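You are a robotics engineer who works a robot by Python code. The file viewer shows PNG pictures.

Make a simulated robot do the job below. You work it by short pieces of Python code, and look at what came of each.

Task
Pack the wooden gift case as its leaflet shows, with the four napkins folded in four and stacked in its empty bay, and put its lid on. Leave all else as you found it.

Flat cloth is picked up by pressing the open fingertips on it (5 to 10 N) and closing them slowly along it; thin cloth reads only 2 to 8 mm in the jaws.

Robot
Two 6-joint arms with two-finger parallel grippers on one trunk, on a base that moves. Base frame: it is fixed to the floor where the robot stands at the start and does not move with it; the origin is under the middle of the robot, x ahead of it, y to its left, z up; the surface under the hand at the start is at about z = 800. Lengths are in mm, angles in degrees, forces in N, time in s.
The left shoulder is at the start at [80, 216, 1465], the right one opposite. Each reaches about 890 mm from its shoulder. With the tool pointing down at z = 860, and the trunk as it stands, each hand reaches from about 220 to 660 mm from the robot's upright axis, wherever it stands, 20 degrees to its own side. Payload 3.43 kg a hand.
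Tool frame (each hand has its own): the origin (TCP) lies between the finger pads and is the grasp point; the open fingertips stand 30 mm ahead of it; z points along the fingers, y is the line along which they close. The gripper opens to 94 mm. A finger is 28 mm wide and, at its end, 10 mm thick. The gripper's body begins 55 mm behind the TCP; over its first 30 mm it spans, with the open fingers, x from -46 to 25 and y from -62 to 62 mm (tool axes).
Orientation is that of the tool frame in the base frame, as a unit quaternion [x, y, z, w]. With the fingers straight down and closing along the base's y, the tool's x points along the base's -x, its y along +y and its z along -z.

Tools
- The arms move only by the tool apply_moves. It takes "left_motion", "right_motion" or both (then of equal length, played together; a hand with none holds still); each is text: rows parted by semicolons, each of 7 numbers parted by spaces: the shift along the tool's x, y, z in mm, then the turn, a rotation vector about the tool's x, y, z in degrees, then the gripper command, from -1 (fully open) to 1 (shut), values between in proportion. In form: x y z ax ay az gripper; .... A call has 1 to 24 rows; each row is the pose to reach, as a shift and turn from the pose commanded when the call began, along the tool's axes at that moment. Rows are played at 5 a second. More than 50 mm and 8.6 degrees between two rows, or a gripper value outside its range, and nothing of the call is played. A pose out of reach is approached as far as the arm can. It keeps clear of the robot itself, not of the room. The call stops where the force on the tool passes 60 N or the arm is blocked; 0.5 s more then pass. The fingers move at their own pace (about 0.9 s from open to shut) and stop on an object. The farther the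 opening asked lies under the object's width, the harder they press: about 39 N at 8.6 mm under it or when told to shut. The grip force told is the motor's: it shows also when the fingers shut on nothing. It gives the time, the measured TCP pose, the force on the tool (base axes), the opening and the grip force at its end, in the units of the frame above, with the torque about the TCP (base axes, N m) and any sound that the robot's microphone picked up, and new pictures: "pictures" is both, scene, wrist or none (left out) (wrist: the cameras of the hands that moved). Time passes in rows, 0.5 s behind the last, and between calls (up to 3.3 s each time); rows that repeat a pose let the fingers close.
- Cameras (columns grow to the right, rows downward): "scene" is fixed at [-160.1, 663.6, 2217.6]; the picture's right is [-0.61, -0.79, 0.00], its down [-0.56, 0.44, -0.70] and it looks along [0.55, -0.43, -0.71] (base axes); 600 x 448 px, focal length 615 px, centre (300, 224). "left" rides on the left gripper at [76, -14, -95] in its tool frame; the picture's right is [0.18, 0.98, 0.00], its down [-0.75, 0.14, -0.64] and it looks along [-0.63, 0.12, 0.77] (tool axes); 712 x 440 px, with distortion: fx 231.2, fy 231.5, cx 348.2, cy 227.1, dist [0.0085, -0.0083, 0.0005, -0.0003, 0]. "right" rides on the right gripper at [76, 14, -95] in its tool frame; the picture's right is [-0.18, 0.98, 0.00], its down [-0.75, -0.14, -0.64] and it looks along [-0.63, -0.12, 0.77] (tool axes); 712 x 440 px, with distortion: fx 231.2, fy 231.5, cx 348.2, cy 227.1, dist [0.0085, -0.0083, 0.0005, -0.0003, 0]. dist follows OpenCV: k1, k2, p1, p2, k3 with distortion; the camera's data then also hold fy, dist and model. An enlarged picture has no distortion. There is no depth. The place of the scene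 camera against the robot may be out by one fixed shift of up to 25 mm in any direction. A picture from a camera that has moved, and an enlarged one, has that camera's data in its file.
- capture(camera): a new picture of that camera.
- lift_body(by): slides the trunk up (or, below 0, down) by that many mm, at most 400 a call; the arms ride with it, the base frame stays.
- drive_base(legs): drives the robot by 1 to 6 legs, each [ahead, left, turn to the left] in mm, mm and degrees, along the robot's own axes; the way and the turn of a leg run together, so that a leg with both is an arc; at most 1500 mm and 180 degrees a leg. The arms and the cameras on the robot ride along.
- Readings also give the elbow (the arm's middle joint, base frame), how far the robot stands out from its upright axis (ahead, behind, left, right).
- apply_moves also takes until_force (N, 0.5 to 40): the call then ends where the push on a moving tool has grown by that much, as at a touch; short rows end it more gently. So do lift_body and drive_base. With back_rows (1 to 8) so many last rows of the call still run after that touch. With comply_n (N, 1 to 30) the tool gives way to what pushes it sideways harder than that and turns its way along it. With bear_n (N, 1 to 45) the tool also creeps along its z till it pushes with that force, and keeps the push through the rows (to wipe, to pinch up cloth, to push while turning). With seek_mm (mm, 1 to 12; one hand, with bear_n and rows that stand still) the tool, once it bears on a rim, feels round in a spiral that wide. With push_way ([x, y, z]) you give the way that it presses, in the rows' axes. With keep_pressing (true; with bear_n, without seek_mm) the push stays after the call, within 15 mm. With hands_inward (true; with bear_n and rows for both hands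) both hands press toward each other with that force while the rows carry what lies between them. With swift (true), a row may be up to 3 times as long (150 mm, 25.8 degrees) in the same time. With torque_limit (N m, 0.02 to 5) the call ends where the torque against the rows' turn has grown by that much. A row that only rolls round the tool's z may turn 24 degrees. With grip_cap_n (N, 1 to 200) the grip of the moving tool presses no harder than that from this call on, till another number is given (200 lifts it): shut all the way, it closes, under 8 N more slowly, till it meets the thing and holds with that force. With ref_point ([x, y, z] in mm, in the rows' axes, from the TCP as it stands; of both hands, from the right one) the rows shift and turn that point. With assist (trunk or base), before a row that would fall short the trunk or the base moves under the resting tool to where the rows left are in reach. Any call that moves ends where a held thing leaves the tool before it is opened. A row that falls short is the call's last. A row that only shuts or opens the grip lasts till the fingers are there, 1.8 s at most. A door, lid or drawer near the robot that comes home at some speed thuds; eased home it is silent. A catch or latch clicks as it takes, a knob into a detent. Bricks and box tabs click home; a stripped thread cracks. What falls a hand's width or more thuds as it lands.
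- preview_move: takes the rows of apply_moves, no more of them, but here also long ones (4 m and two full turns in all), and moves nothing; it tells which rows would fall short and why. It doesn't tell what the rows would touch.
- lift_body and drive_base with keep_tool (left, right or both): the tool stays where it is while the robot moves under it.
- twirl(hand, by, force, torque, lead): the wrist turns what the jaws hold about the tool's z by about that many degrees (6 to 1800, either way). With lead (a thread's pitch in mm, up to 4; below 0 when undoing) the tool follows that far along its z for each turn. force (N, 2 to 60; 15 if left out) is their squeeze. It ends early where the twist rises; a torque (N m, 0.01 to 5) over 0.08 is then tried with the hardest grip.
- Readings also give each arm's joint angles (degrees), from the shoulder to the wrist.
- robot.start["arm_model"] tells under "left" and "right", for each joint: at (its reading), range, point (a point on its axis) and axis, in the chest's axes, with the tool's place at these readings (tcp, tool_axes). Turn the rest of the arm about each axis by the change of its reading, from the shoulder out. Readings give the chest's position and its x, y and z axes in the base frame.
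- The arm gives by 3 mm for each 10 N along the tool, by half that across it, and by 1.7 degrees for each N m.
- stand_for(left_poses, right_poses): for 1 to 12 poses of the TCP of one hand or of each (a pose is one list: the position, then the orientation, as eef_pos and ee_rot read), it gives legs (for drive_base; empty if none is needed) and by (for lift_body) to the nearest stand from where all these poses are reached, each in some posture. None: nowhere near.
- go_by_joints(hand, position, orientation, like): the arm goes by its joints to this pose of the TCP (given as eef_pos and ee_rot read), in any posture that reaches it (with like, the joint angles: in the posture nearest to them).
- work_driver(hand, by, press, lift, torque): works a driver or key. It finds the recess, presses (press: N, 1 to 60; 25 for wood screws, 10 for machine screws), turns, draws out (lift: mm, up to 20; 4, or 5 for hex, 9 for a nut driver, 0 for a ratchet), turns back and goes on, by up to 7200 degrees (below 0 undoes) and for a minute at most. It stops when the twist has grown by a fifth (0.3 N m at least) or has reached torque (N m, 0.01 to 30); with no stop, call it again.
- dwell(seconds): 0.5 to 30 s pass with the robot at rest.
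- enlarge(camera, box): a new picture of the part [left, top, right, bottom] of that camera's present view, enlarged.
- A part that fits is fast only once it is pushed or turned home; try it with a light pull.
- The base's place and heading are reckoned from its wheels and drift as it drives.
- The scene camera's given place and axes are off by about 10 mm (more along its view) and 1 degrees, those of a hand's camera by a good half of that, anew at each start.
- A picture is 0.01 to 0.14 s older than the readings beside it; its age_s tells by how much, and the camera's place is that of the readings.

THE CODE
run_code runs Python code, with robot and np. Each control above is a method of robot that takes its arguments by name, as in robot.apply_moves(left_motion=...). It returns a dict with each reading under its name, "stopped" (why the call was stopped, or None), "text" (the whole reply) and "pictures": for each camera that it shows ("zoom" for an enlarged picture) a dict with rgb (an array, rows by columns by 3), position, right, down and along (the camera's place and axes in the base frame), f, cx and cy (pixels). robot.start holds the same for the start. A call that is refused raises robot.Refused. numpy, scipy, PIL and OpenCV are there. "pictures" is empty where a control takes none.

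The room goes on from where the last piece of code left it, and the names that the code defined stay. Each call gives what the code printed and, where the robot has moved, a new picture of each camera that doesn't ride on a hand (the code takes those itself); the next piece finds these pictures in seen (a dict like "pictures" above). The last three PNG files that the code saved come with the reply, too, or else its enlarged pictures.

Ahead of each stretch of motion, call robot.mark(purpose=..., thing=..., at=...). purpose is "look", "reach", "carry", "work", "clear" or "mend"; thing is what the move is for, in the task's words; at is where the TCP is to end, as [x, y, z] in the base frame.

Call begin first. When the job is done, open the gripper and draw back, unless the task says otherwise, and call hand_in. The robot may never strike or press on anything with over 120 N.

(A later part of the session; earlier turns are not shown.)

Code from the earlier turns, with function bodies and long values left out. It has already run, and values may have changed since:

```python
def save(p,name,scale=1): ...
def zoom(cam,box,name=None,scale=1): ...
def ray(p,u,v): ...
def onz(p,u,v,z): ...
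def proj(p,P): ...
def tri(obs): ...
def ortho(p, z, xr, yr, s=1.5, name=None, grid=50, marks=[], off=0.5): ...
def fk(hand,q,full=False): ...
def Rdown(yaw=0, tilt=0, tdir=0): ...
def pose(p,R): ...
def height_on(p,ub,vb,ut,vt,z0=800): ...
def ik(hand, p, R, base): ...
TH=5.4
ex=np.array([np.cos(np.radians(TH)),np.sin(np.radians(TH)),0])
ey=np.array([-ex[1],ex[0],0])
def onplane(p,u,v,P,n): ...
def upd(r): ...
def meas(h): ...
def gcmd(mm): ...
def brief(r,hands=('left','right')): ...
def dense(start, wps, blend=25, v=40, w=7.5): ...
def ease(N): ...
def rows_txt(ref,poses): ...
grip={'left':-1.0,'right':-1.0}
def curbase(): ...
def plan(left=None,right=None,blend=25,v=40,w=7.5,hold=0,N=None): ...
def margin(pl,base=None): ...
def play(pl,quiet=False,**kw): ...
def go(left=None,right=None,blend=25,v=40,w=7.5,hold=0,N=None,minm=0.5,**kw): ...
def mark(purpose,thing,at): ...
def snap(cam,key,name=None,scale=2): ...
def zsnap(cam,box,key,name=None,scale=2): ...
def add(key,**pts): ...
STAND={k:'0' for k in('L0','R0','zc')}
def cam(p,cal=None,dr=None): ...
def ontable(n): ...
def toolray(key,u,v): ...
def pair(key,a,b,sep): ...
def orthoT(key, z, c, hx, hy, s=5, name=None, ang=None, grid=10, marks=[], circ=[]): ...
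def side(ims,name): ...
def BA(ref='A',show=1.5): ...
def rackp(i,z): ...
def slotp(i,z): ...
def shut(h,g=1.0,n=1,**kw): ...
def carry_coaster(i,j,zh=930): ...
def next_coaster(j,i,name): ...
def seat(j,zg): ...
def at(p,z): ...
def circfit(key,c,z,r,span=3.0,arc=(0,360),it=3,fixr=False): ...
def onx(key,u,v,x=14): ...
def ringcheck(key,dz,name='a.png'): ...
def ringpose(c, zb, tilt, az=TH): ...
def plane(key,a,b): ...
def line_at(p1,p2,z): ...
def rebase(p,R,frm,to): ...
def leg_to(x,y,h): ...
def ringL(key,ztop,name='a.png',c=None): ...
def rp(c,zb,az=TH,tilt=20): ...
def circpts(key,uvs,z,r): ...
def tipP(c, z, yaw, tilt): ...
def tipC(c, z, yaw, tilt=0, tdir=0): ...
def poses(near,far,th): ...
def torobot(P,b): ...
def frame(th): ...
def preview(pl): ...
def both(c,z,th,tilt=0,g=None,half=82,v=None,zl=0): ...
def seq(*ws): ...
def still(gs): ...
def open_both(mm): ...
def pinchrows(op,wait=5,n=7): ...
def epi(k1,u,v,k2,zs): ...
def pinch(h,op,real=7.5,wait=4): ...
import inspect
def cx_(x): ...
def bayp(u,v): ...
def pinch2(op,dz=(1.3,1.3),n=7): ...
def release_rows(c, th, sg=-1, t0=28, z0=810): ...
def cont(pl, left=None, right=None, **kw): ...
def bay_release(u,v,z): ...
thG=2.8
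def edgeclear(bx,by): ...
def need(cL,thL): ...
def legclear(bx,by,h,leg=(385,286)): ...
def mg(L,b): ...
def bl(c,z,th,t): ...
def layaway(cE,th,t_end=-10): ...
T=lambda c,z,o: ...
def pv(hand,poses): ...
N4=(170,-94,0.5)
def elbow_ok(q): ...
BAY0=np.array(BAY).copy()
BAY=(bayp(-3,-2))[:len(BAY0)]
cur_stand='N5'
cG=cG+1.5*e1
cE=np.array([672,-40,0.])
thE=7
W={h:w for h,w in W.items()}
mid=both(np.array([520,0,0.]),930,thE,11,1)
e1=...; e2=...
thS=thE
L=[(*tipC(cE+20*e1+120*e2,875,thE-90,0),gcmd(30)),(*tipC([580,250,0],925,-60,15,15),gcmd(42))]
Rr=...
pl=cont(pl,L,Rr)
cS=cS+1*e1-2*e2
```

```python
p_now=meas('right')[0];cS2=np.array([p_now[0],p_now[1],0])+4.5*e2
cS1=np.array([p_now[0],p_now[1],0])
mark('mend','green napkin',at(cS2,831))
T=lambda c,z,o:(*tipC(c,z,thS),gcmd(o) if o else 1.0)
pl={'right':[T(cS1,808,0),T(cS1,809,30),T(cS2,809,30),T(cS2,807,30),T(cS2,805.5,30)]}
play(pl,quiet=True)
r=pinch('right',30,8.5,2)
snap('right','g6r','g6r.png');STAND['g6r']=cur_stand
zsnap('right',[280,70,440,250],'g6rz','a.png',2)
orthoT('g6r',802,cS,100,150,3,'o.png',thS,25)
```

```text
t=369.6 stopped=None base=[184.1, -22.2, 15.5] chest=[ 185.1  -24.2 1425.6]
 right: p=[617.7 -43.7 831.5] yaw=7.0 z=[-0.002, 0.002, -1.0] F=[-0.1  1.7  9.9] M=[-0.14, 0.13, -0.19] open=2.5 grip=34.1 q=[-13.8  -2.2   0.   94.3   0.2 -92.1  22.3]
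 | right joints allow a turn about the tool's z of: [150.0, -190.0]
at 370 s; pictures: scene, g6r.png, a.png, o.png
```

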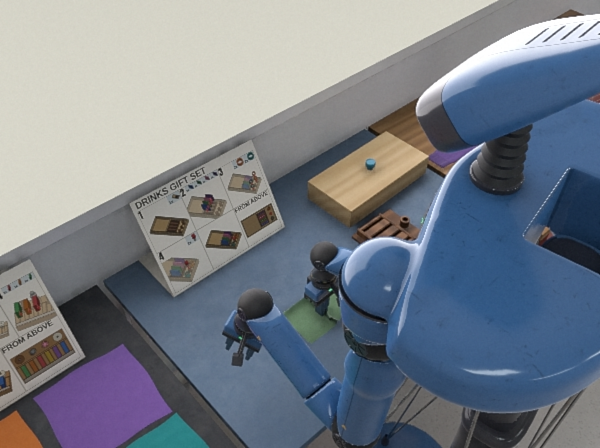

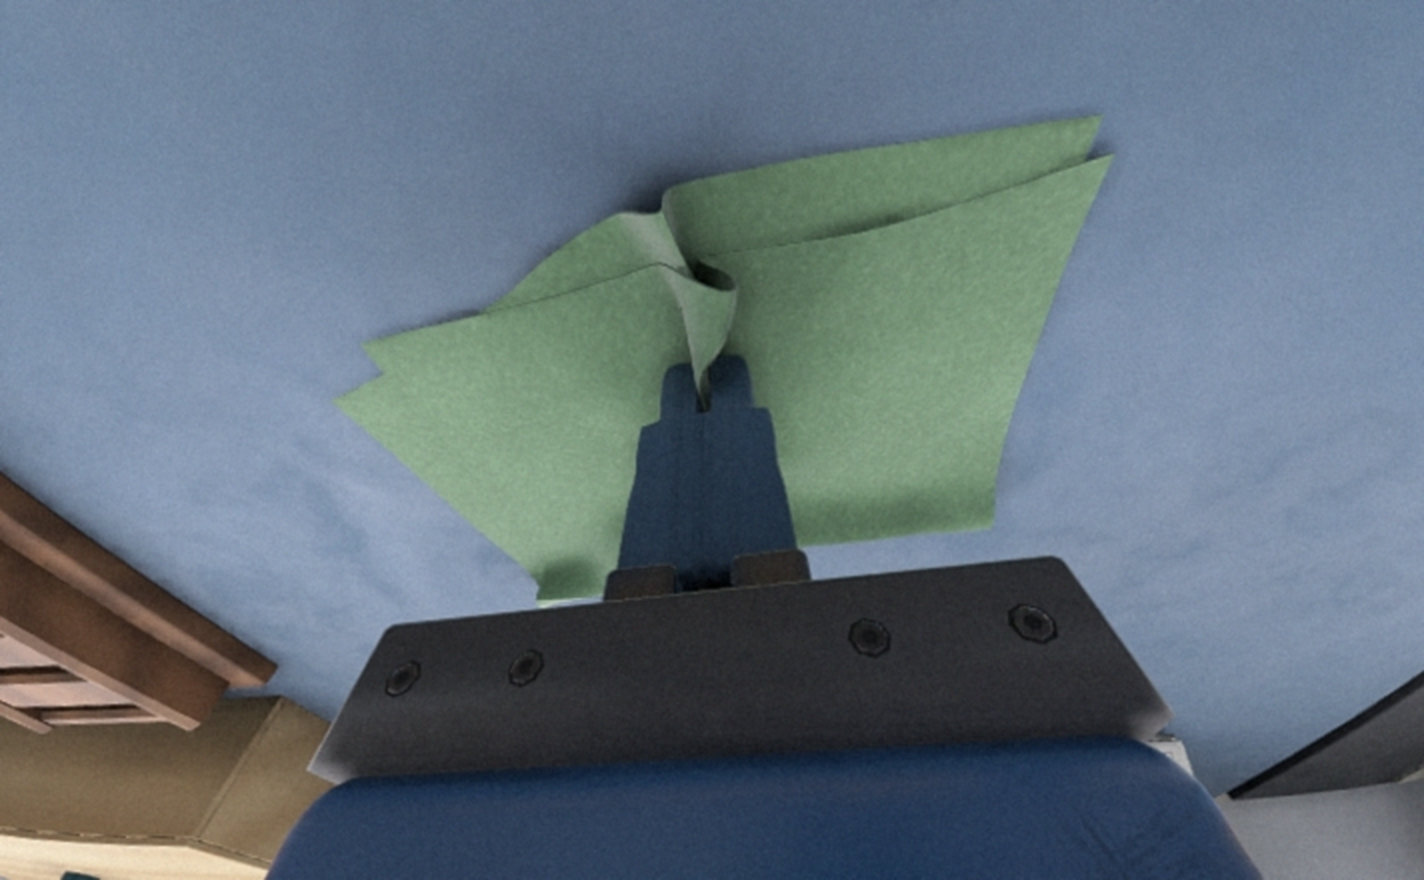

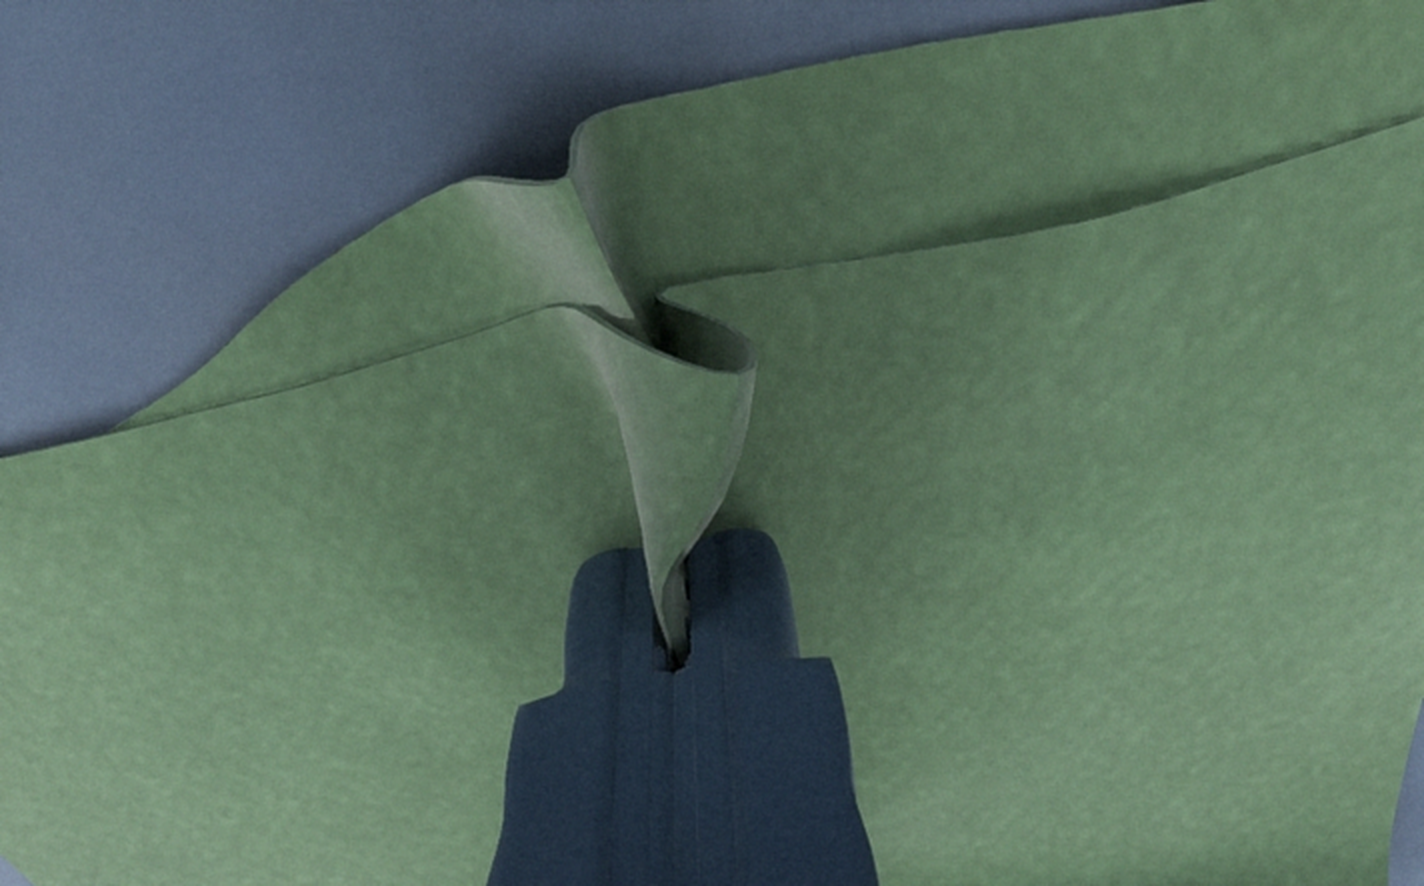

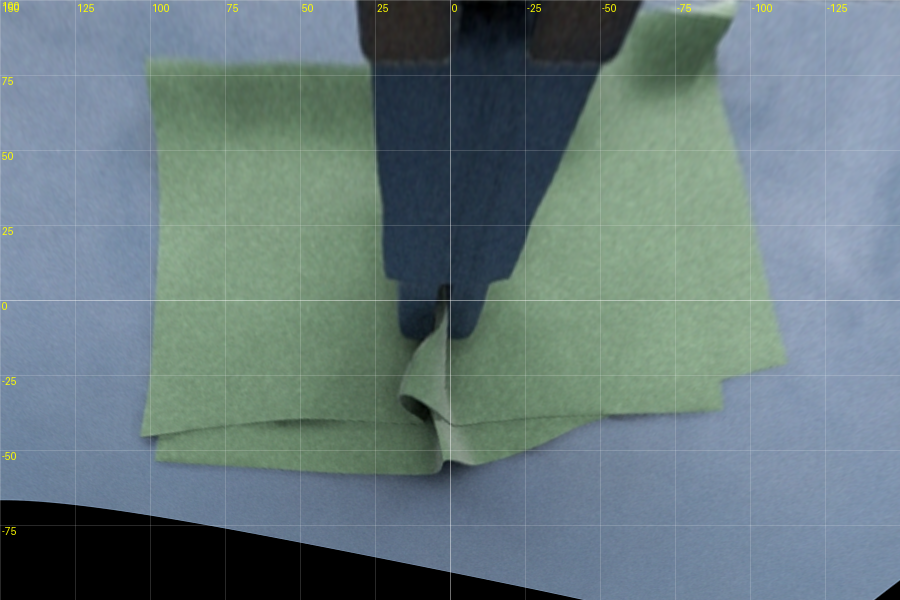

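```python
mark('mend','green napkin',at(cS2,831))
rows='; '.join(f'0 0 {-0.6-0.1*i:.2f} 0 0 0 {gcmd(o):.3f}' for i,o in enumerate((14,24,34,44,54,64)))
r=upd(robot.apply_moves(right_motion=rows));grip['right']=gcmd(64);brief(r,['right'])
snap('right','g7r','g7r.png');STAND['g7r']=cur_stand
orthoT('g7r',802,cS,100,150,3,'o.png',thS,25)
```

```text
t=372.4 stopped=None base=[184.1, -22.2, 15.5] chest=[ 185.4  -23.6 1425.6]
 right: p=[618.  -43.1 831.5] yaw=7.0 z=[-0.006, -0.0, -1.0] F=[-0.3  1.2  8.3] M=[-0.34, -0.06, -0.3] open=63.2 grip=0.0 q=[-13.8  -2.1   0.   94.1   0.2 -92.3  22.3]
 | right joints allow a turn about the tool's z of: [150.0, -190.0]
at 372 s; pictures: scene, g7r.png, o.png
```

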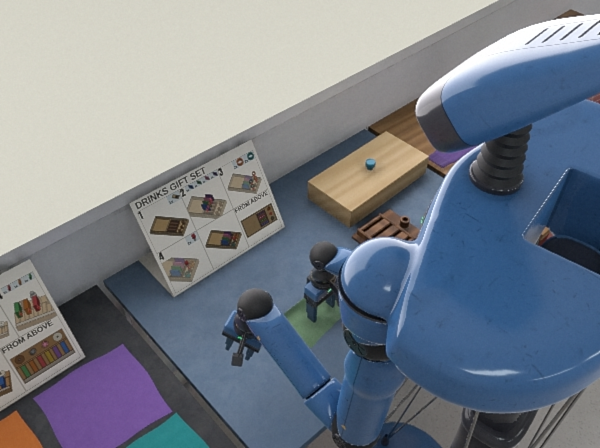

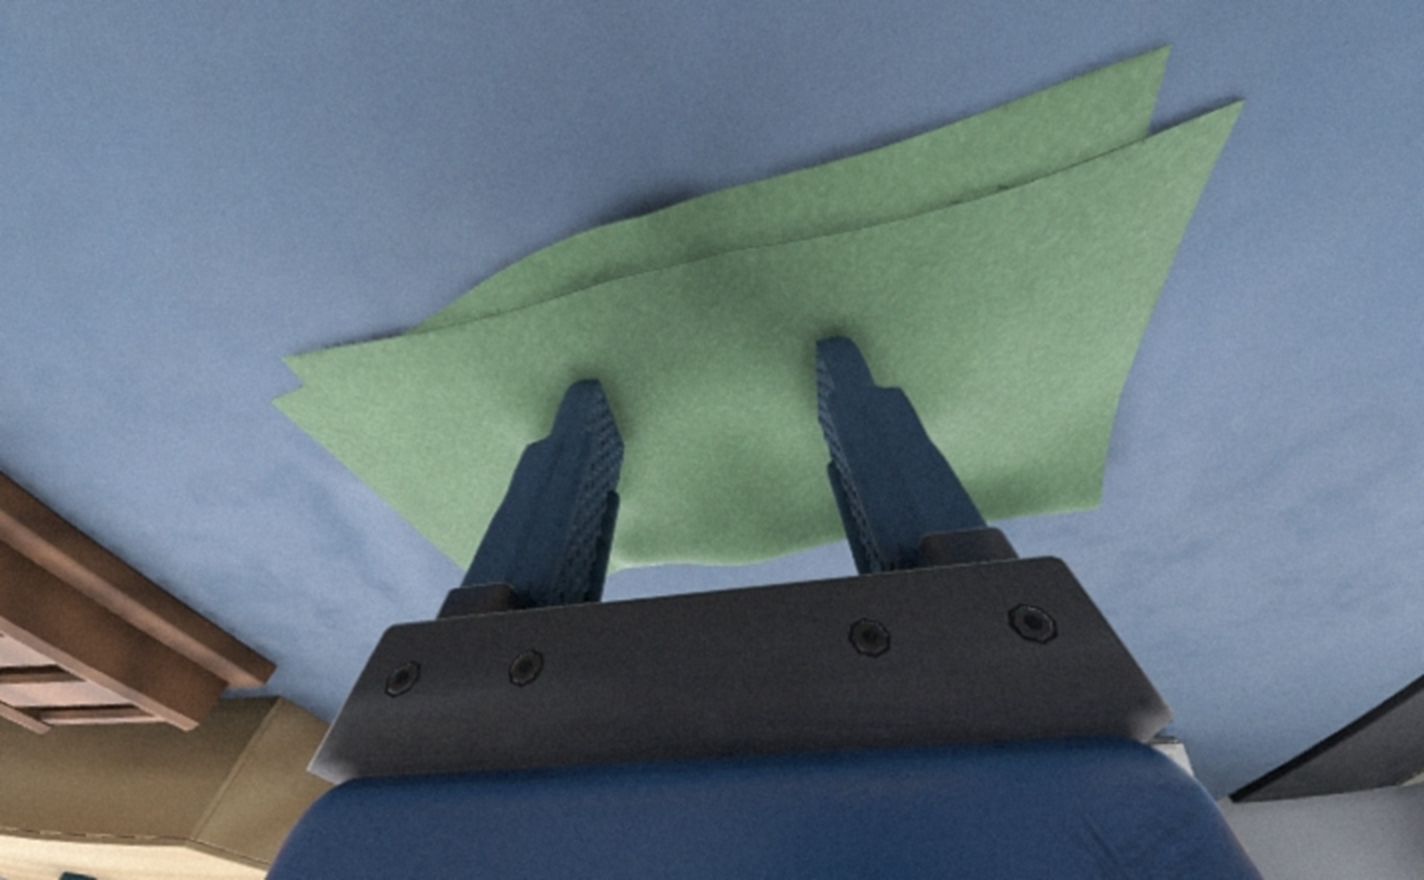

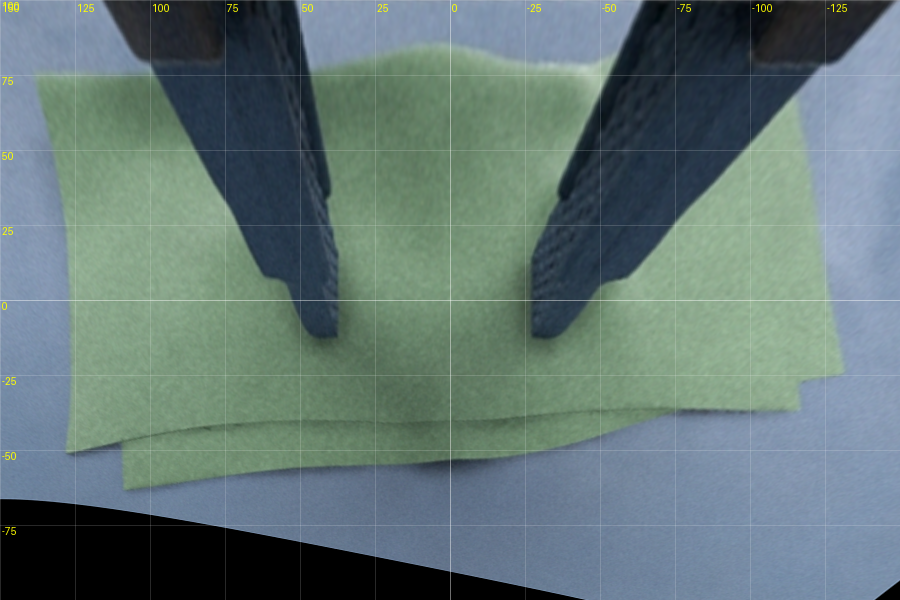

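```python
p_now=meas('right')[0];cS2=np.array([p_now[0],p_now[1],0]);th0=thS;thS=th0+5
T=lambda c,z,o,th:(*tipC(c,z,th),gcmd(o))
pl={'right':[T(cS2,808,63,th0),T(cS2,809,60,th0+2.5),T(cS2,808,57,thS),T(cS2,805,57,thS)]}
play(pl,quiet=True)
r=pinch('right',57,8.5,2)
e1,e2=frame(thS)
snap('right','g8r','g8r.png');STAND['g8r']=cur_stand
zsnap('right',[280,70,440,250],'g8rz','a.png',2)
orthoT('g8r',802,cS2,100,150,3,'o.png',thS,25)
```

```text
t=378.2 stopped=None base=[184.1, -22.2, 15.5] chest=[ 185.2  -24.1 1425.5]
 right: p=[617.  -43.7 831.5] yaw=12.0 z=[0.002, 0.002, -1.0] F=[0.6 0.5 7.1] M=[0.01, 0.14, -0.11] open=2.5 grip=27.7 q=[-13.9  -2.4   0.   94.5   0.1 -91.9  17.4]
 | right joints allow a turn about the tool's z of: [150.0, -190.0]
at 378 s; pictures: scene, g8r.png, a.png, o.png
```

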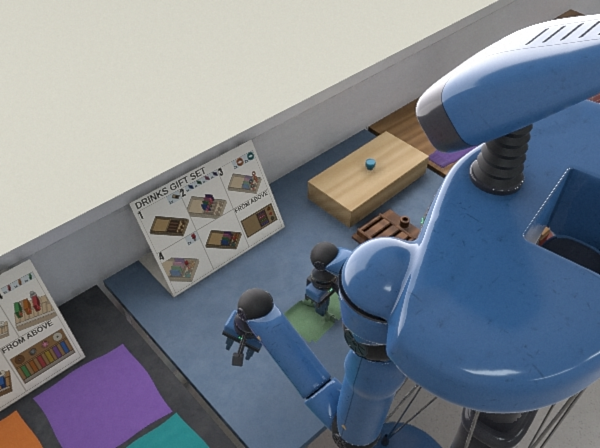

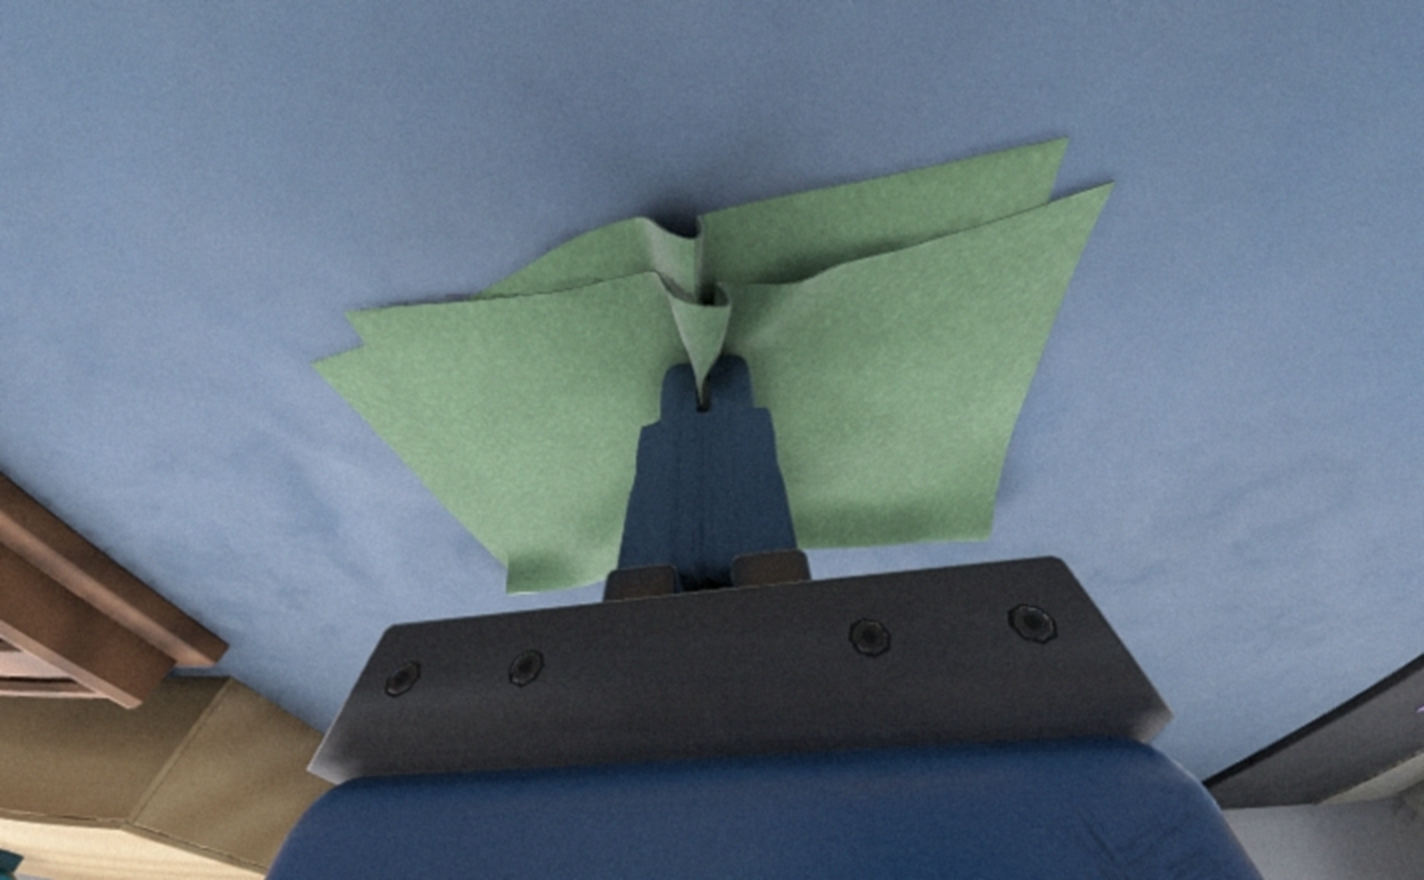

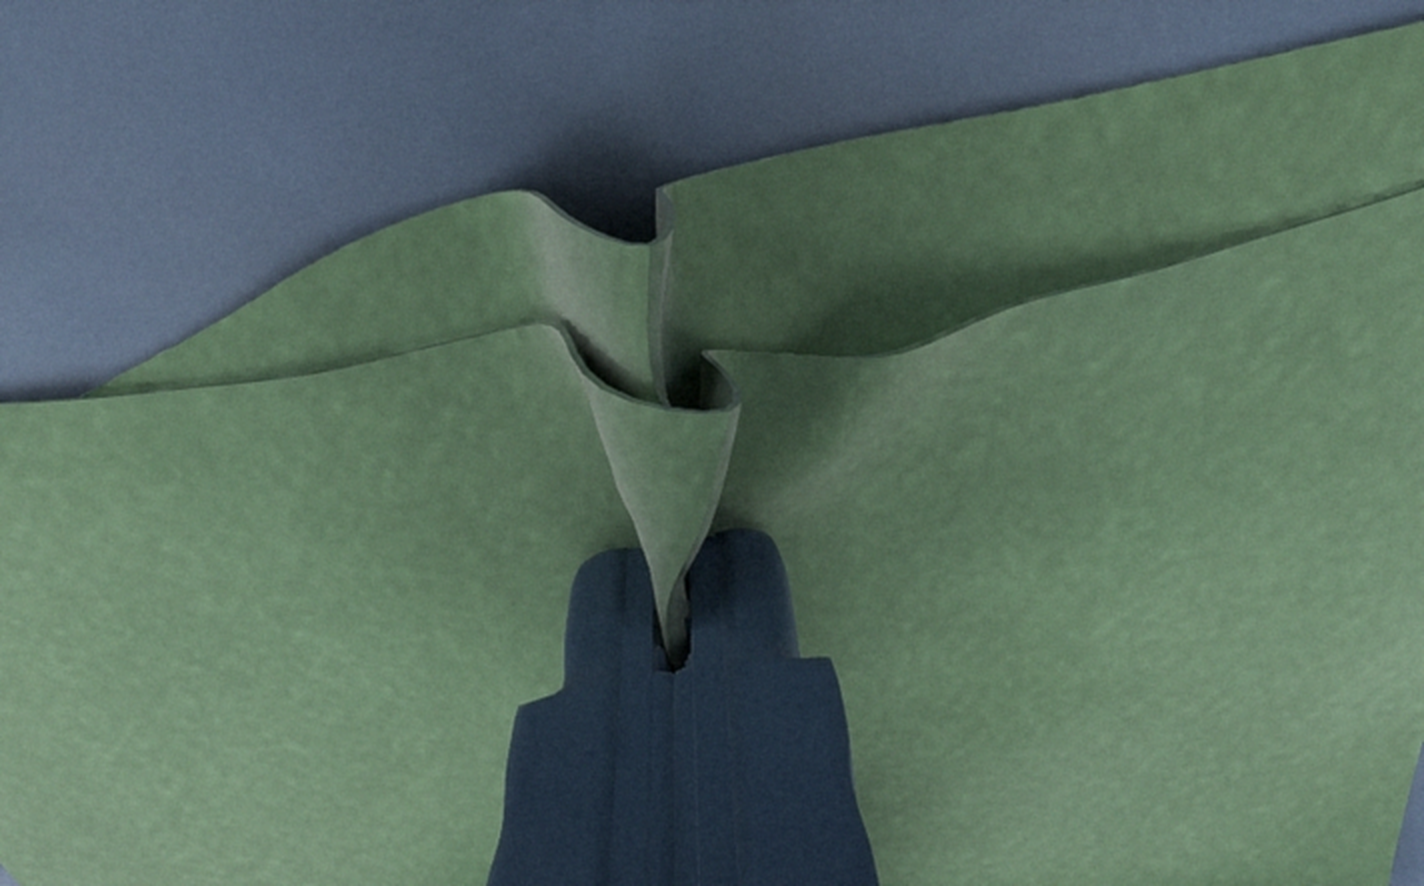

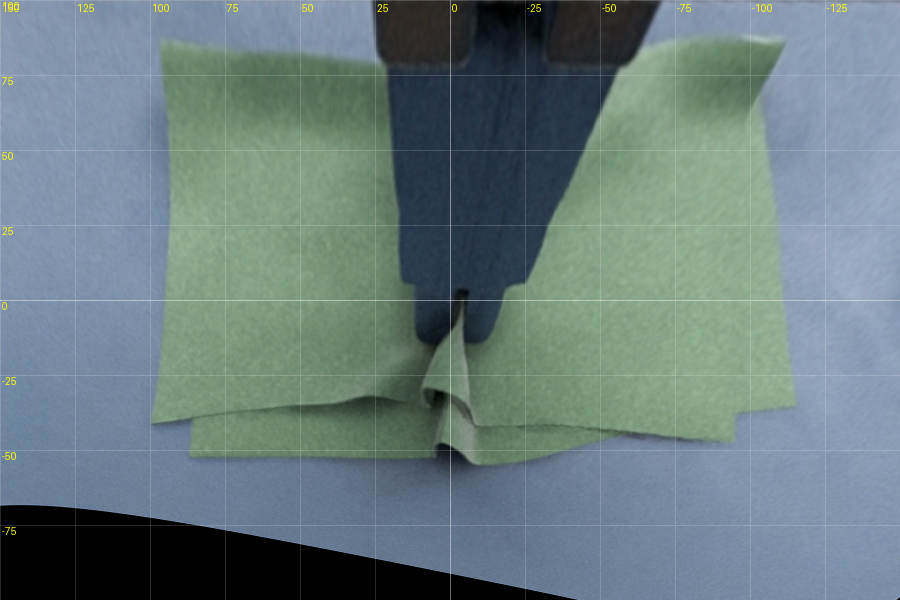

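```python
mark('carry','green napkin',tipC(bayp(-10,-38),848,TH)[0])
go(right=[(*tipC(cS2,840,thS),1.0)],v=14)
snap('right','g9r','g9r.png');STAND['g9r']=cur_stand
zsnap('right',[280,70,440,250],'g9rz','a.png',2)
```

```text
t=379.5 stopped=None base=[184.1, -22.2, 15.5] chest=[ 186.4  -24.1 1425.6]
 right: p=[618.3 -43.5 866.8] yaw=12.0 z=[-0.0, 0.002, -1.0] F=[ 0.5  0.1 -1.3] M=[0.02, 0.31, -0.3] open=2.5 grip=28.5 q=[-13.8  -2.4   0.  100.9   0.1 -98.5  17.3]
 | right joints allow a turn about the tool's z of: [150.0, -190.0]
at 379 s; pictures: scene, g9r.png, a.png
```

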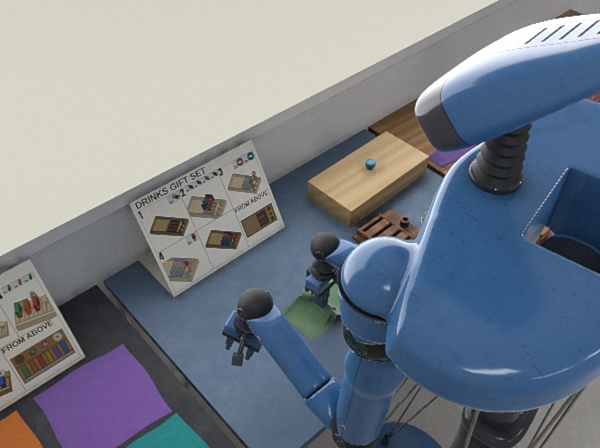

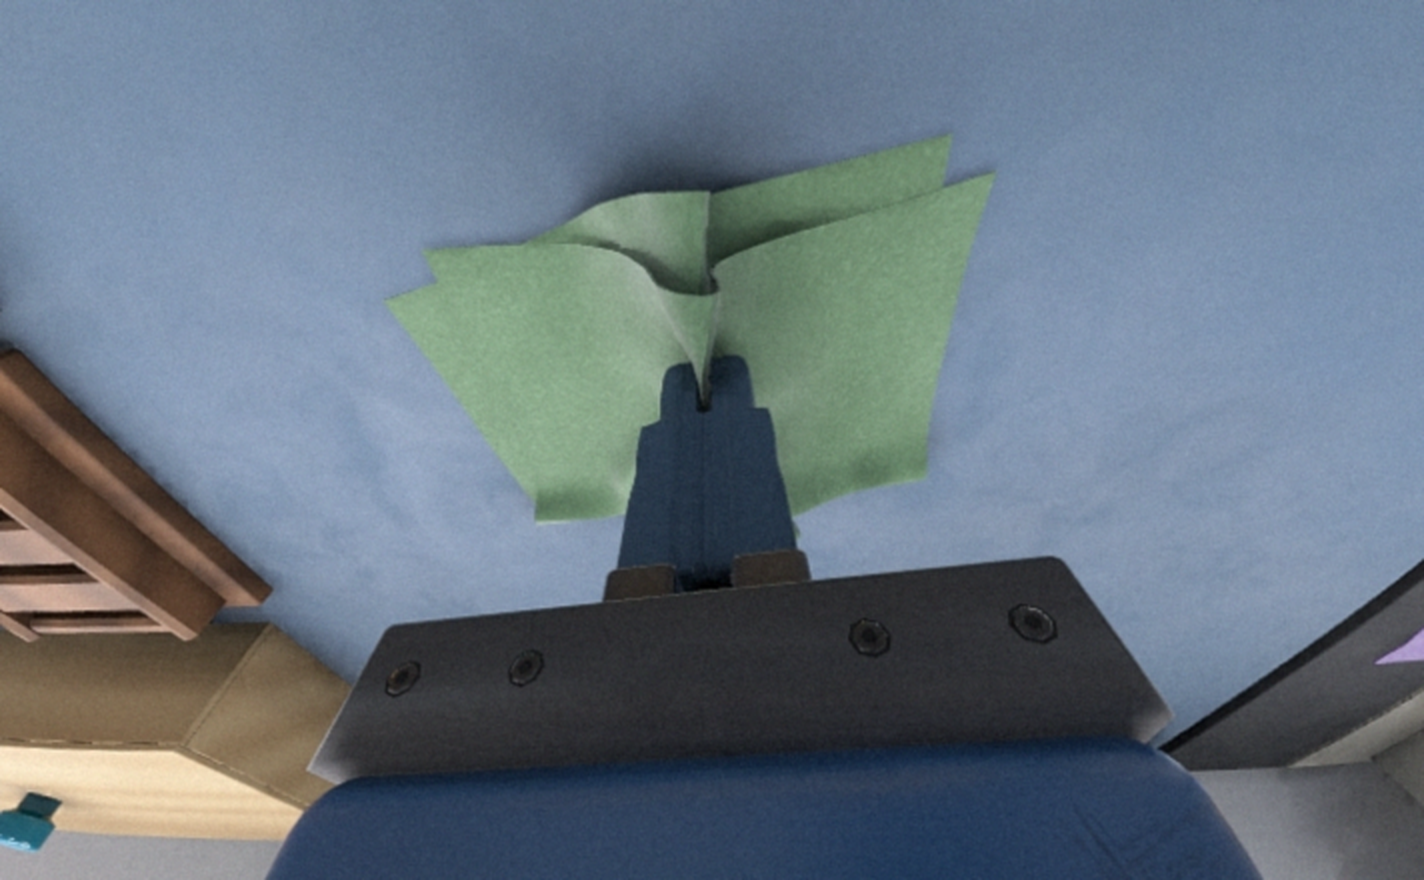

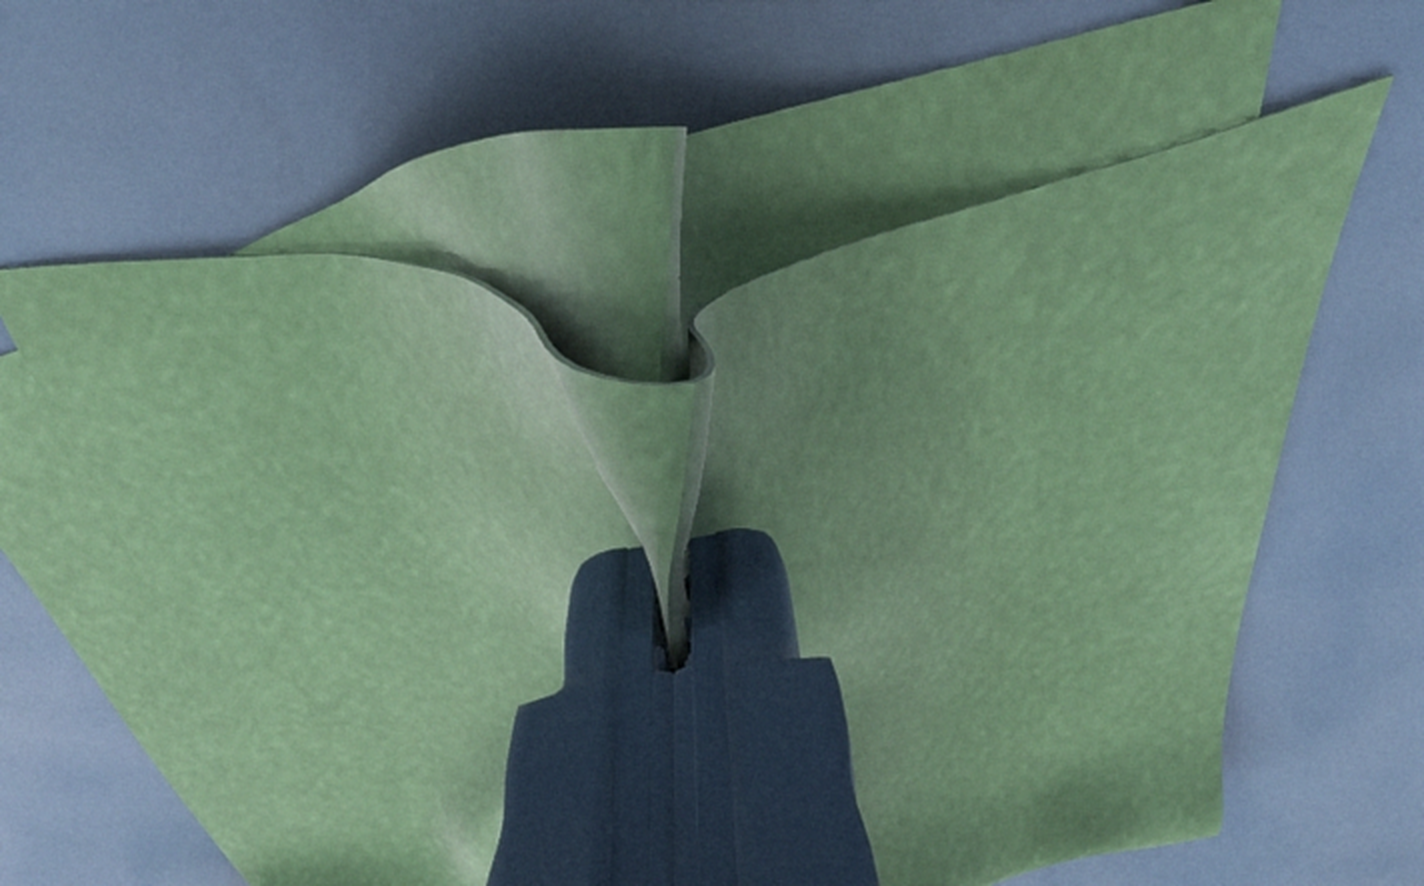

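```python
b0=curbase();b4=(*N4,b0[3])
p4,R4=tipC(bayp(-12,175),922,TH,3,0)
p3,R3=rebase(p4,R4,b4,b0)
Rr=[(*tipC(cS2+[-4,0,0],905,thS,0),1.0),(p3,R3,1.0)]
pl=plan(right=Rr,blend=22,v=28);print(len(pl['right']),margin(pl))
if preview(pl):
    play(pl)
    r=upd(robot.drive_base(legs=[leg_to(*N4)]));brief(r,['left','right']);cur_stand='N6'
    snap('right','gAr','gAr.png');STAND['gAr']=cur_stand
    orthoT('gAr',848,BAY,110,130,3.5,'o.png',TH,20)
```

```text
7 {'right': 4.1}
preview: every row is in reach
t=381.4 stopped=None base=[184.1, -22.2, 15.5] chest=[ 186.3  -24.1 1425.6]
 right: p=[532.1 -76.9 952.7] yaw=20.4 z=[0.049, 0.011, -0.999] F=[-0.2  0.8 -0.7] M=[-0.08, 0.18, -0.21] open=2.5 grip=28.5 q=[ -17.8  -16.3    0.   129.3   -1.1 -110.3   12.4]
 | right joints allow a turn about the tool's z of: [160.0, -180.0]
t=383.4 stopped=None base=[169.7, -91.6, 0.9] chest=[ 169.2  -95.8 1425.6]
 left: p=[611.5  69.3 956.2] yaw=-74.2 z=[0.261, 0.008, -0.965] F=[-1.9  5.2  6.3] M=[-1.3, -0.44, -0.4] open=41.9 grip=0.0 q=[-10.5  -4.2   0.  117.7  -2.9 -98.7 -65.7]
 right: p=[ 490.8 -233.2  952.2] yaw=5.7 z=[0.05, 0.001, -0.999] F=[-0.6  1.  -0.1] M=[-0.13, 0.11, -0.19] open=2.5 grip=28.3 q=[ -17.9  -16.3    0.   129.2   -1.1 -110.3   12.5]
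at 384 s; pictures: scene, gAr.png, o.png
```

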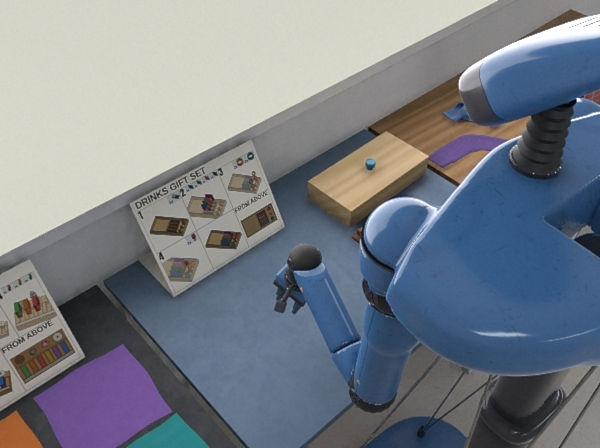

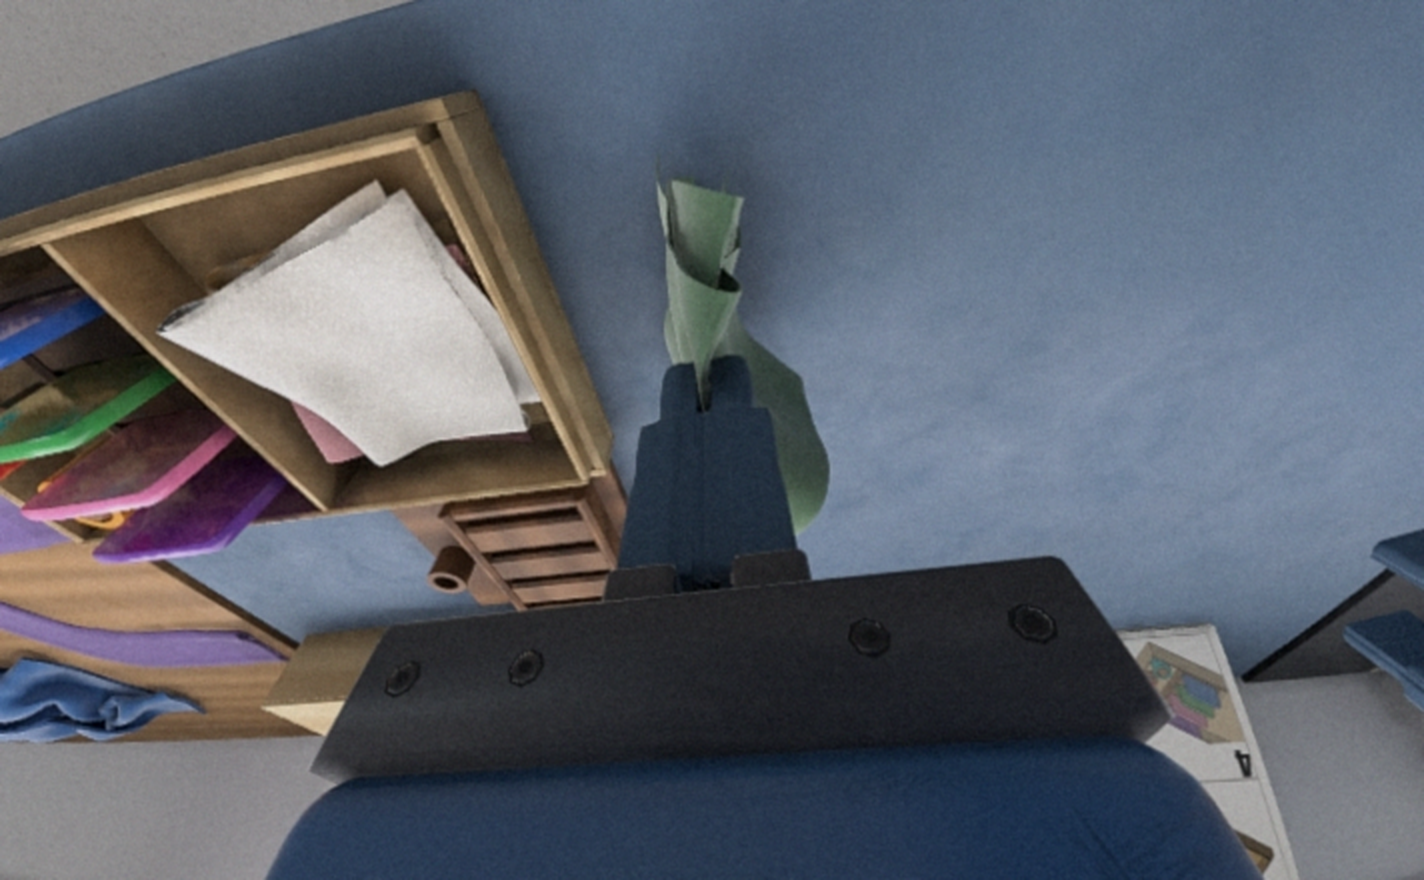

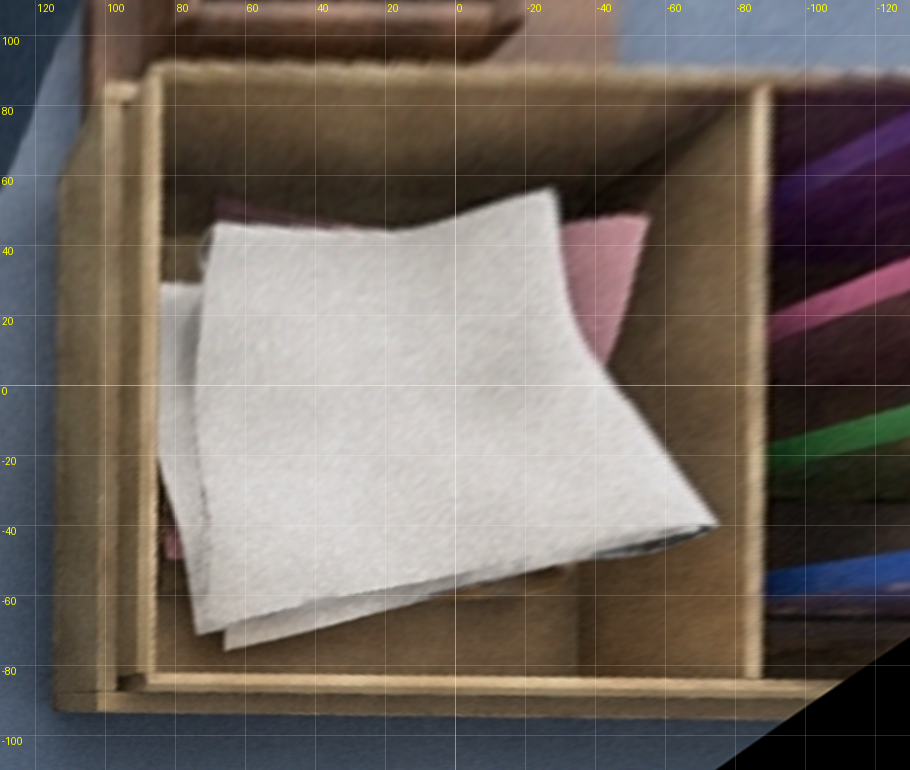

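```python
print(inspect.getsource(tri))
def ray(c,u,v):
    a=onz(c,u,v,700);d=a-c['position'];return np.array(c['position']),d/np.linalg.norm(d)
def tri2(L):
    A=np.zeros((3,3));b=np.zeros(3)
    for o,d in L: M=np.eye(3)-np.outer(d,d);A+=M;b+=M@o
    P=np.linalg.solve(A,b);return P,[np.linalg.norm((np.eye(3)-np.outer(d,d))@(P-o)) for o,d in L]
cA=cam('gAr');cD=cam('wDr',dr=[3,0.3,0])
for n,a,d in(('near right',(160,330),(556,260)),('far right',(381,466),(671,450)),('near left',(403,189),(861,95)),('divider near',(43,243),(436,140))):
    P,e=tri2([ray(cA,a[0]/2,a[1]/2),ray(cD,d[0]/2,d[1]/2)]);q=P-bayp(0,0);print(n,round(q@ex,1),round(q@ey,1),round(P[2],1),np.round(e,1))
```

```text
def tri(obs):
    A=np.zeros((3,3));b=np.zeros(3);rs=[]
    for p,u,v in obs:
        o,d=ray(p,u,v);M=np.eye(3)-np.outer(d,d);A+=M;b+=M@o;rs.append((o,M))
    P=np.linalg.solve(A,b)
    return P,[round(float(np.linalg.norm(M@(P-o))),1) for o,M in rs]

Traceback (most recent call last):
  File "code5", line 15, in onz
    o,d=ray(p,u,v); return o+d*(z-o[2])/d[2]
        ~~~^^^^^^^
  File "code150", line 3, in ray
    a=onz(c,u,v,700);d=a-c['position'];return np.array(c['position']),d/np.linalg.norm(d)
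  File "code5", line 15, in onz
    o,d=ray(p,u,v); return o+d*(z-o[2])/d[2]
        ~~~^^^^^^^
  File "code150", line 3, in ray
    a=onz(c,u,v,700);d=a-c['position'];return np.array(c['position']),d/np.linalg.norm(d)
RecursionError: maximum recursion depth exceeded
at 384 s; pictures: none, as the robot has not moved
```

```python
import linecache
src=''.join(linecache.getlines('code5'))
exec(src[src.find('def ray'):src.find('def onz')])
for n,a,d in(('near right',(160,330),(556,260)),('far right',(381,466),(671,450)),('near left',(403,189),(861,95)),('divider near',(43,243),(436,140))):
    P,e=tri([(cA,a[0]/2,a[1]/2),(cD,d[0]/2,d[1]/2)]);q=P-bayp(0,0);print(n,round(q@ex,1),round(q@ey,1),round(P[2],1),e)
```

```text
near right -42.5 -61.7 855.8 [0.7, 0.7]
far right 69.7 -46.9 830.4 [0.4, 0.4]
near left -66.5 53.6 815.3 [1.0, 1.0]
divider near -83.1 -90.1 844.5 [0.9, 0.9]
at 384 s; pictures: none, as the robot has not moved
```

```python
BAY=(bayp(2,0))[:len(BAY0)]
Rr=[(*tipC(bayp(-11,70),898,TH),1.0),(*tipC(bayp(-11,5),870,TH),1.0),(*tipC(bayp(-11,-43),849,TH),1.0,16)]
pl=plan(right=Rr,blend=25,v=24);print(len(pl['right']),margin(pl))
if preview(pl):
    play(pl)
    snap('right','gBr','gBr.png');STAND['gBr']=cur_stand
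    orthoT('gBr',832,BAY,110,130,3.5,'o.png',TH,20)
```

```text
12 {'right': 5.1}
preview: every row is in reach
t=386.5 stopped=None base=[169.8, -91.4, 0.9] chest=[ 170.2  -93.9 1425.6]
 right: p=[ 516.  -449.8  879.4] yaw=5.5 z=[-0.002, -0.006, -1.0] F=[-0.6  1.5 -0.3] M=[-0.22, 0.34, -0.19] open=2.5 grip=28.1 q=[  28.9   -9.1    0.   109.8   -0.3 -100.6  -33.6]
 | right joints allow a turn about the tool's z of: [200.0, -130.0]
at 387 s; pictures: scene, gBr.png, o.png
```

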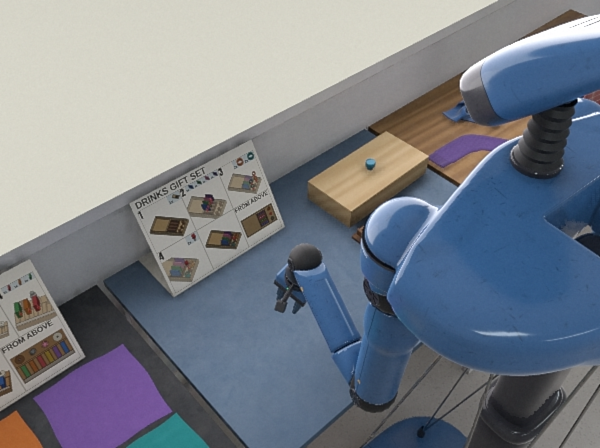

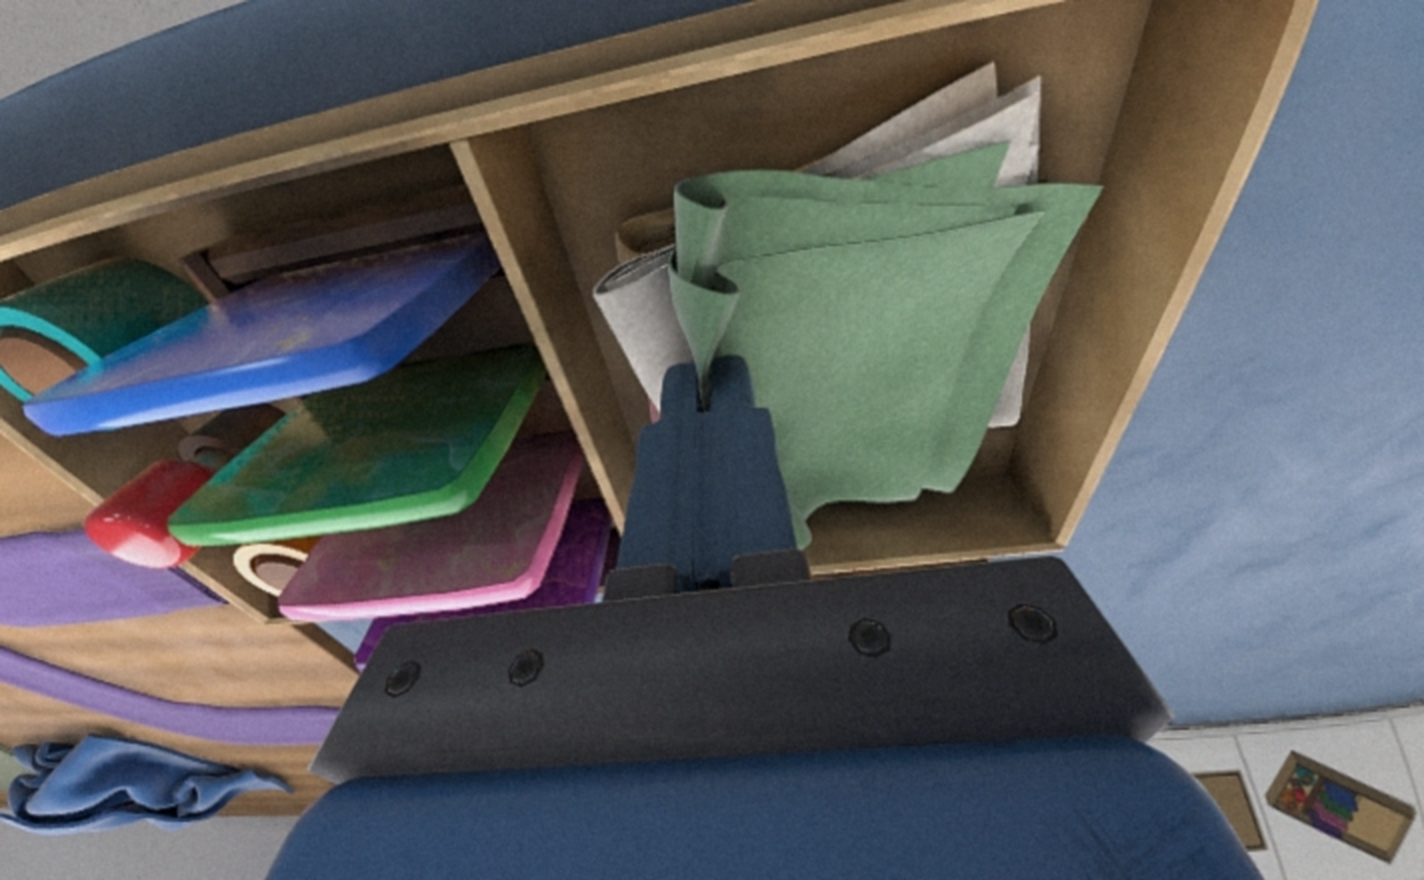

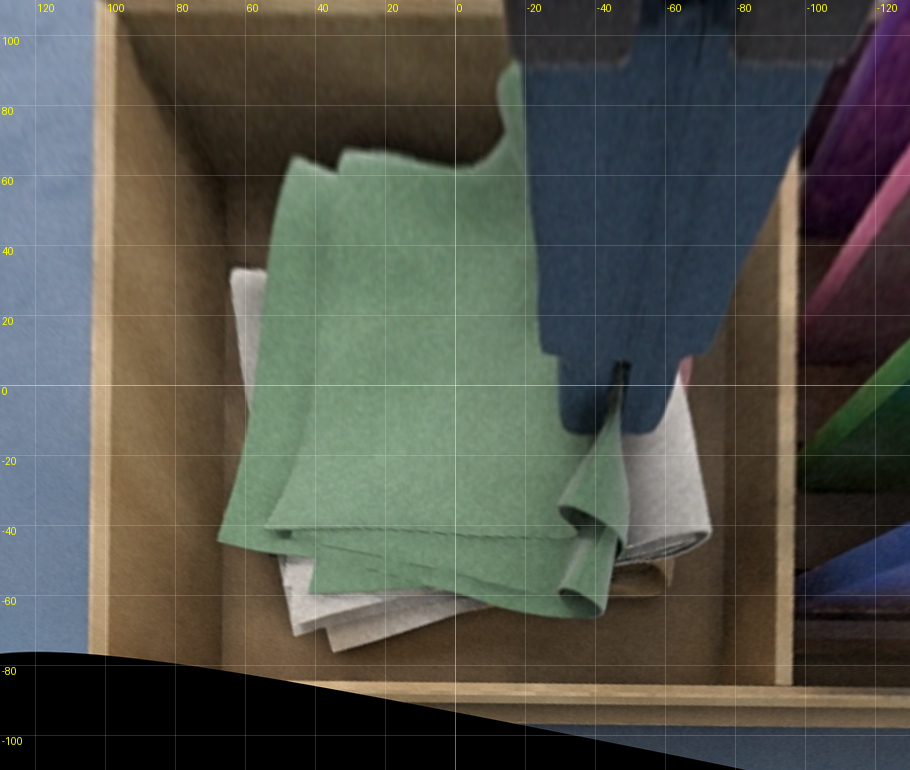

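```python
st=[(-11,-43,846,7,0),(-11,-43,843,14,0),(-11,-44,843,14,22),(-11,-46,845,14,22),(-11,-52,851,13,22),(-11,-58,860,9,22),(-11,-61,873,4,22),(-11,-58,890,0,26),(-8,-40,903,0,36),(-4,-15,908,0,48)]
pl={'right':[(*tipC(bayp(u,v),z,TH,t,TH+90),gcmd(o) if o else 1.0) for u,v,z,t,o in st]}
print(margin(pl))
if preview(pl):
    mark('clear','green napkin',pl['right'][-1][0]);play(pl)
    snap('right','gCr','gCr.png');STAND['gCr']=cur_stand
    zsnap('right',[230,50,470,270],'gCrz','a.png',2);STAND['gCrz']=cur_stand
    orthoT('gCr',835,BAY,110,130,3.5,'o.png',TH,20)
```

```text
{'right': 3.7}
preview: every row is in reach
t=389.4 stopped=None base=[169.8, -91.4, 0.9] chest=[ 169.9  -93.3 1425.6]
 right: p=[ 518.6 -422.7  938.7] yaw=5.0 z=[-0.002, -0.002, -1.0] F=[ 0.   0.4 -0.4] M=[0.05, 0.04, -0.3] open=47.6 grip=0.0 q=[  24.    -8.9    0.   120.4   -0.2 -111.5  -28.4]
 | right joints allow a turn about the tool's z of: [200.0, -140.0]
at 389 s; pictures: scene, gCr.png, a.png, o.png
```

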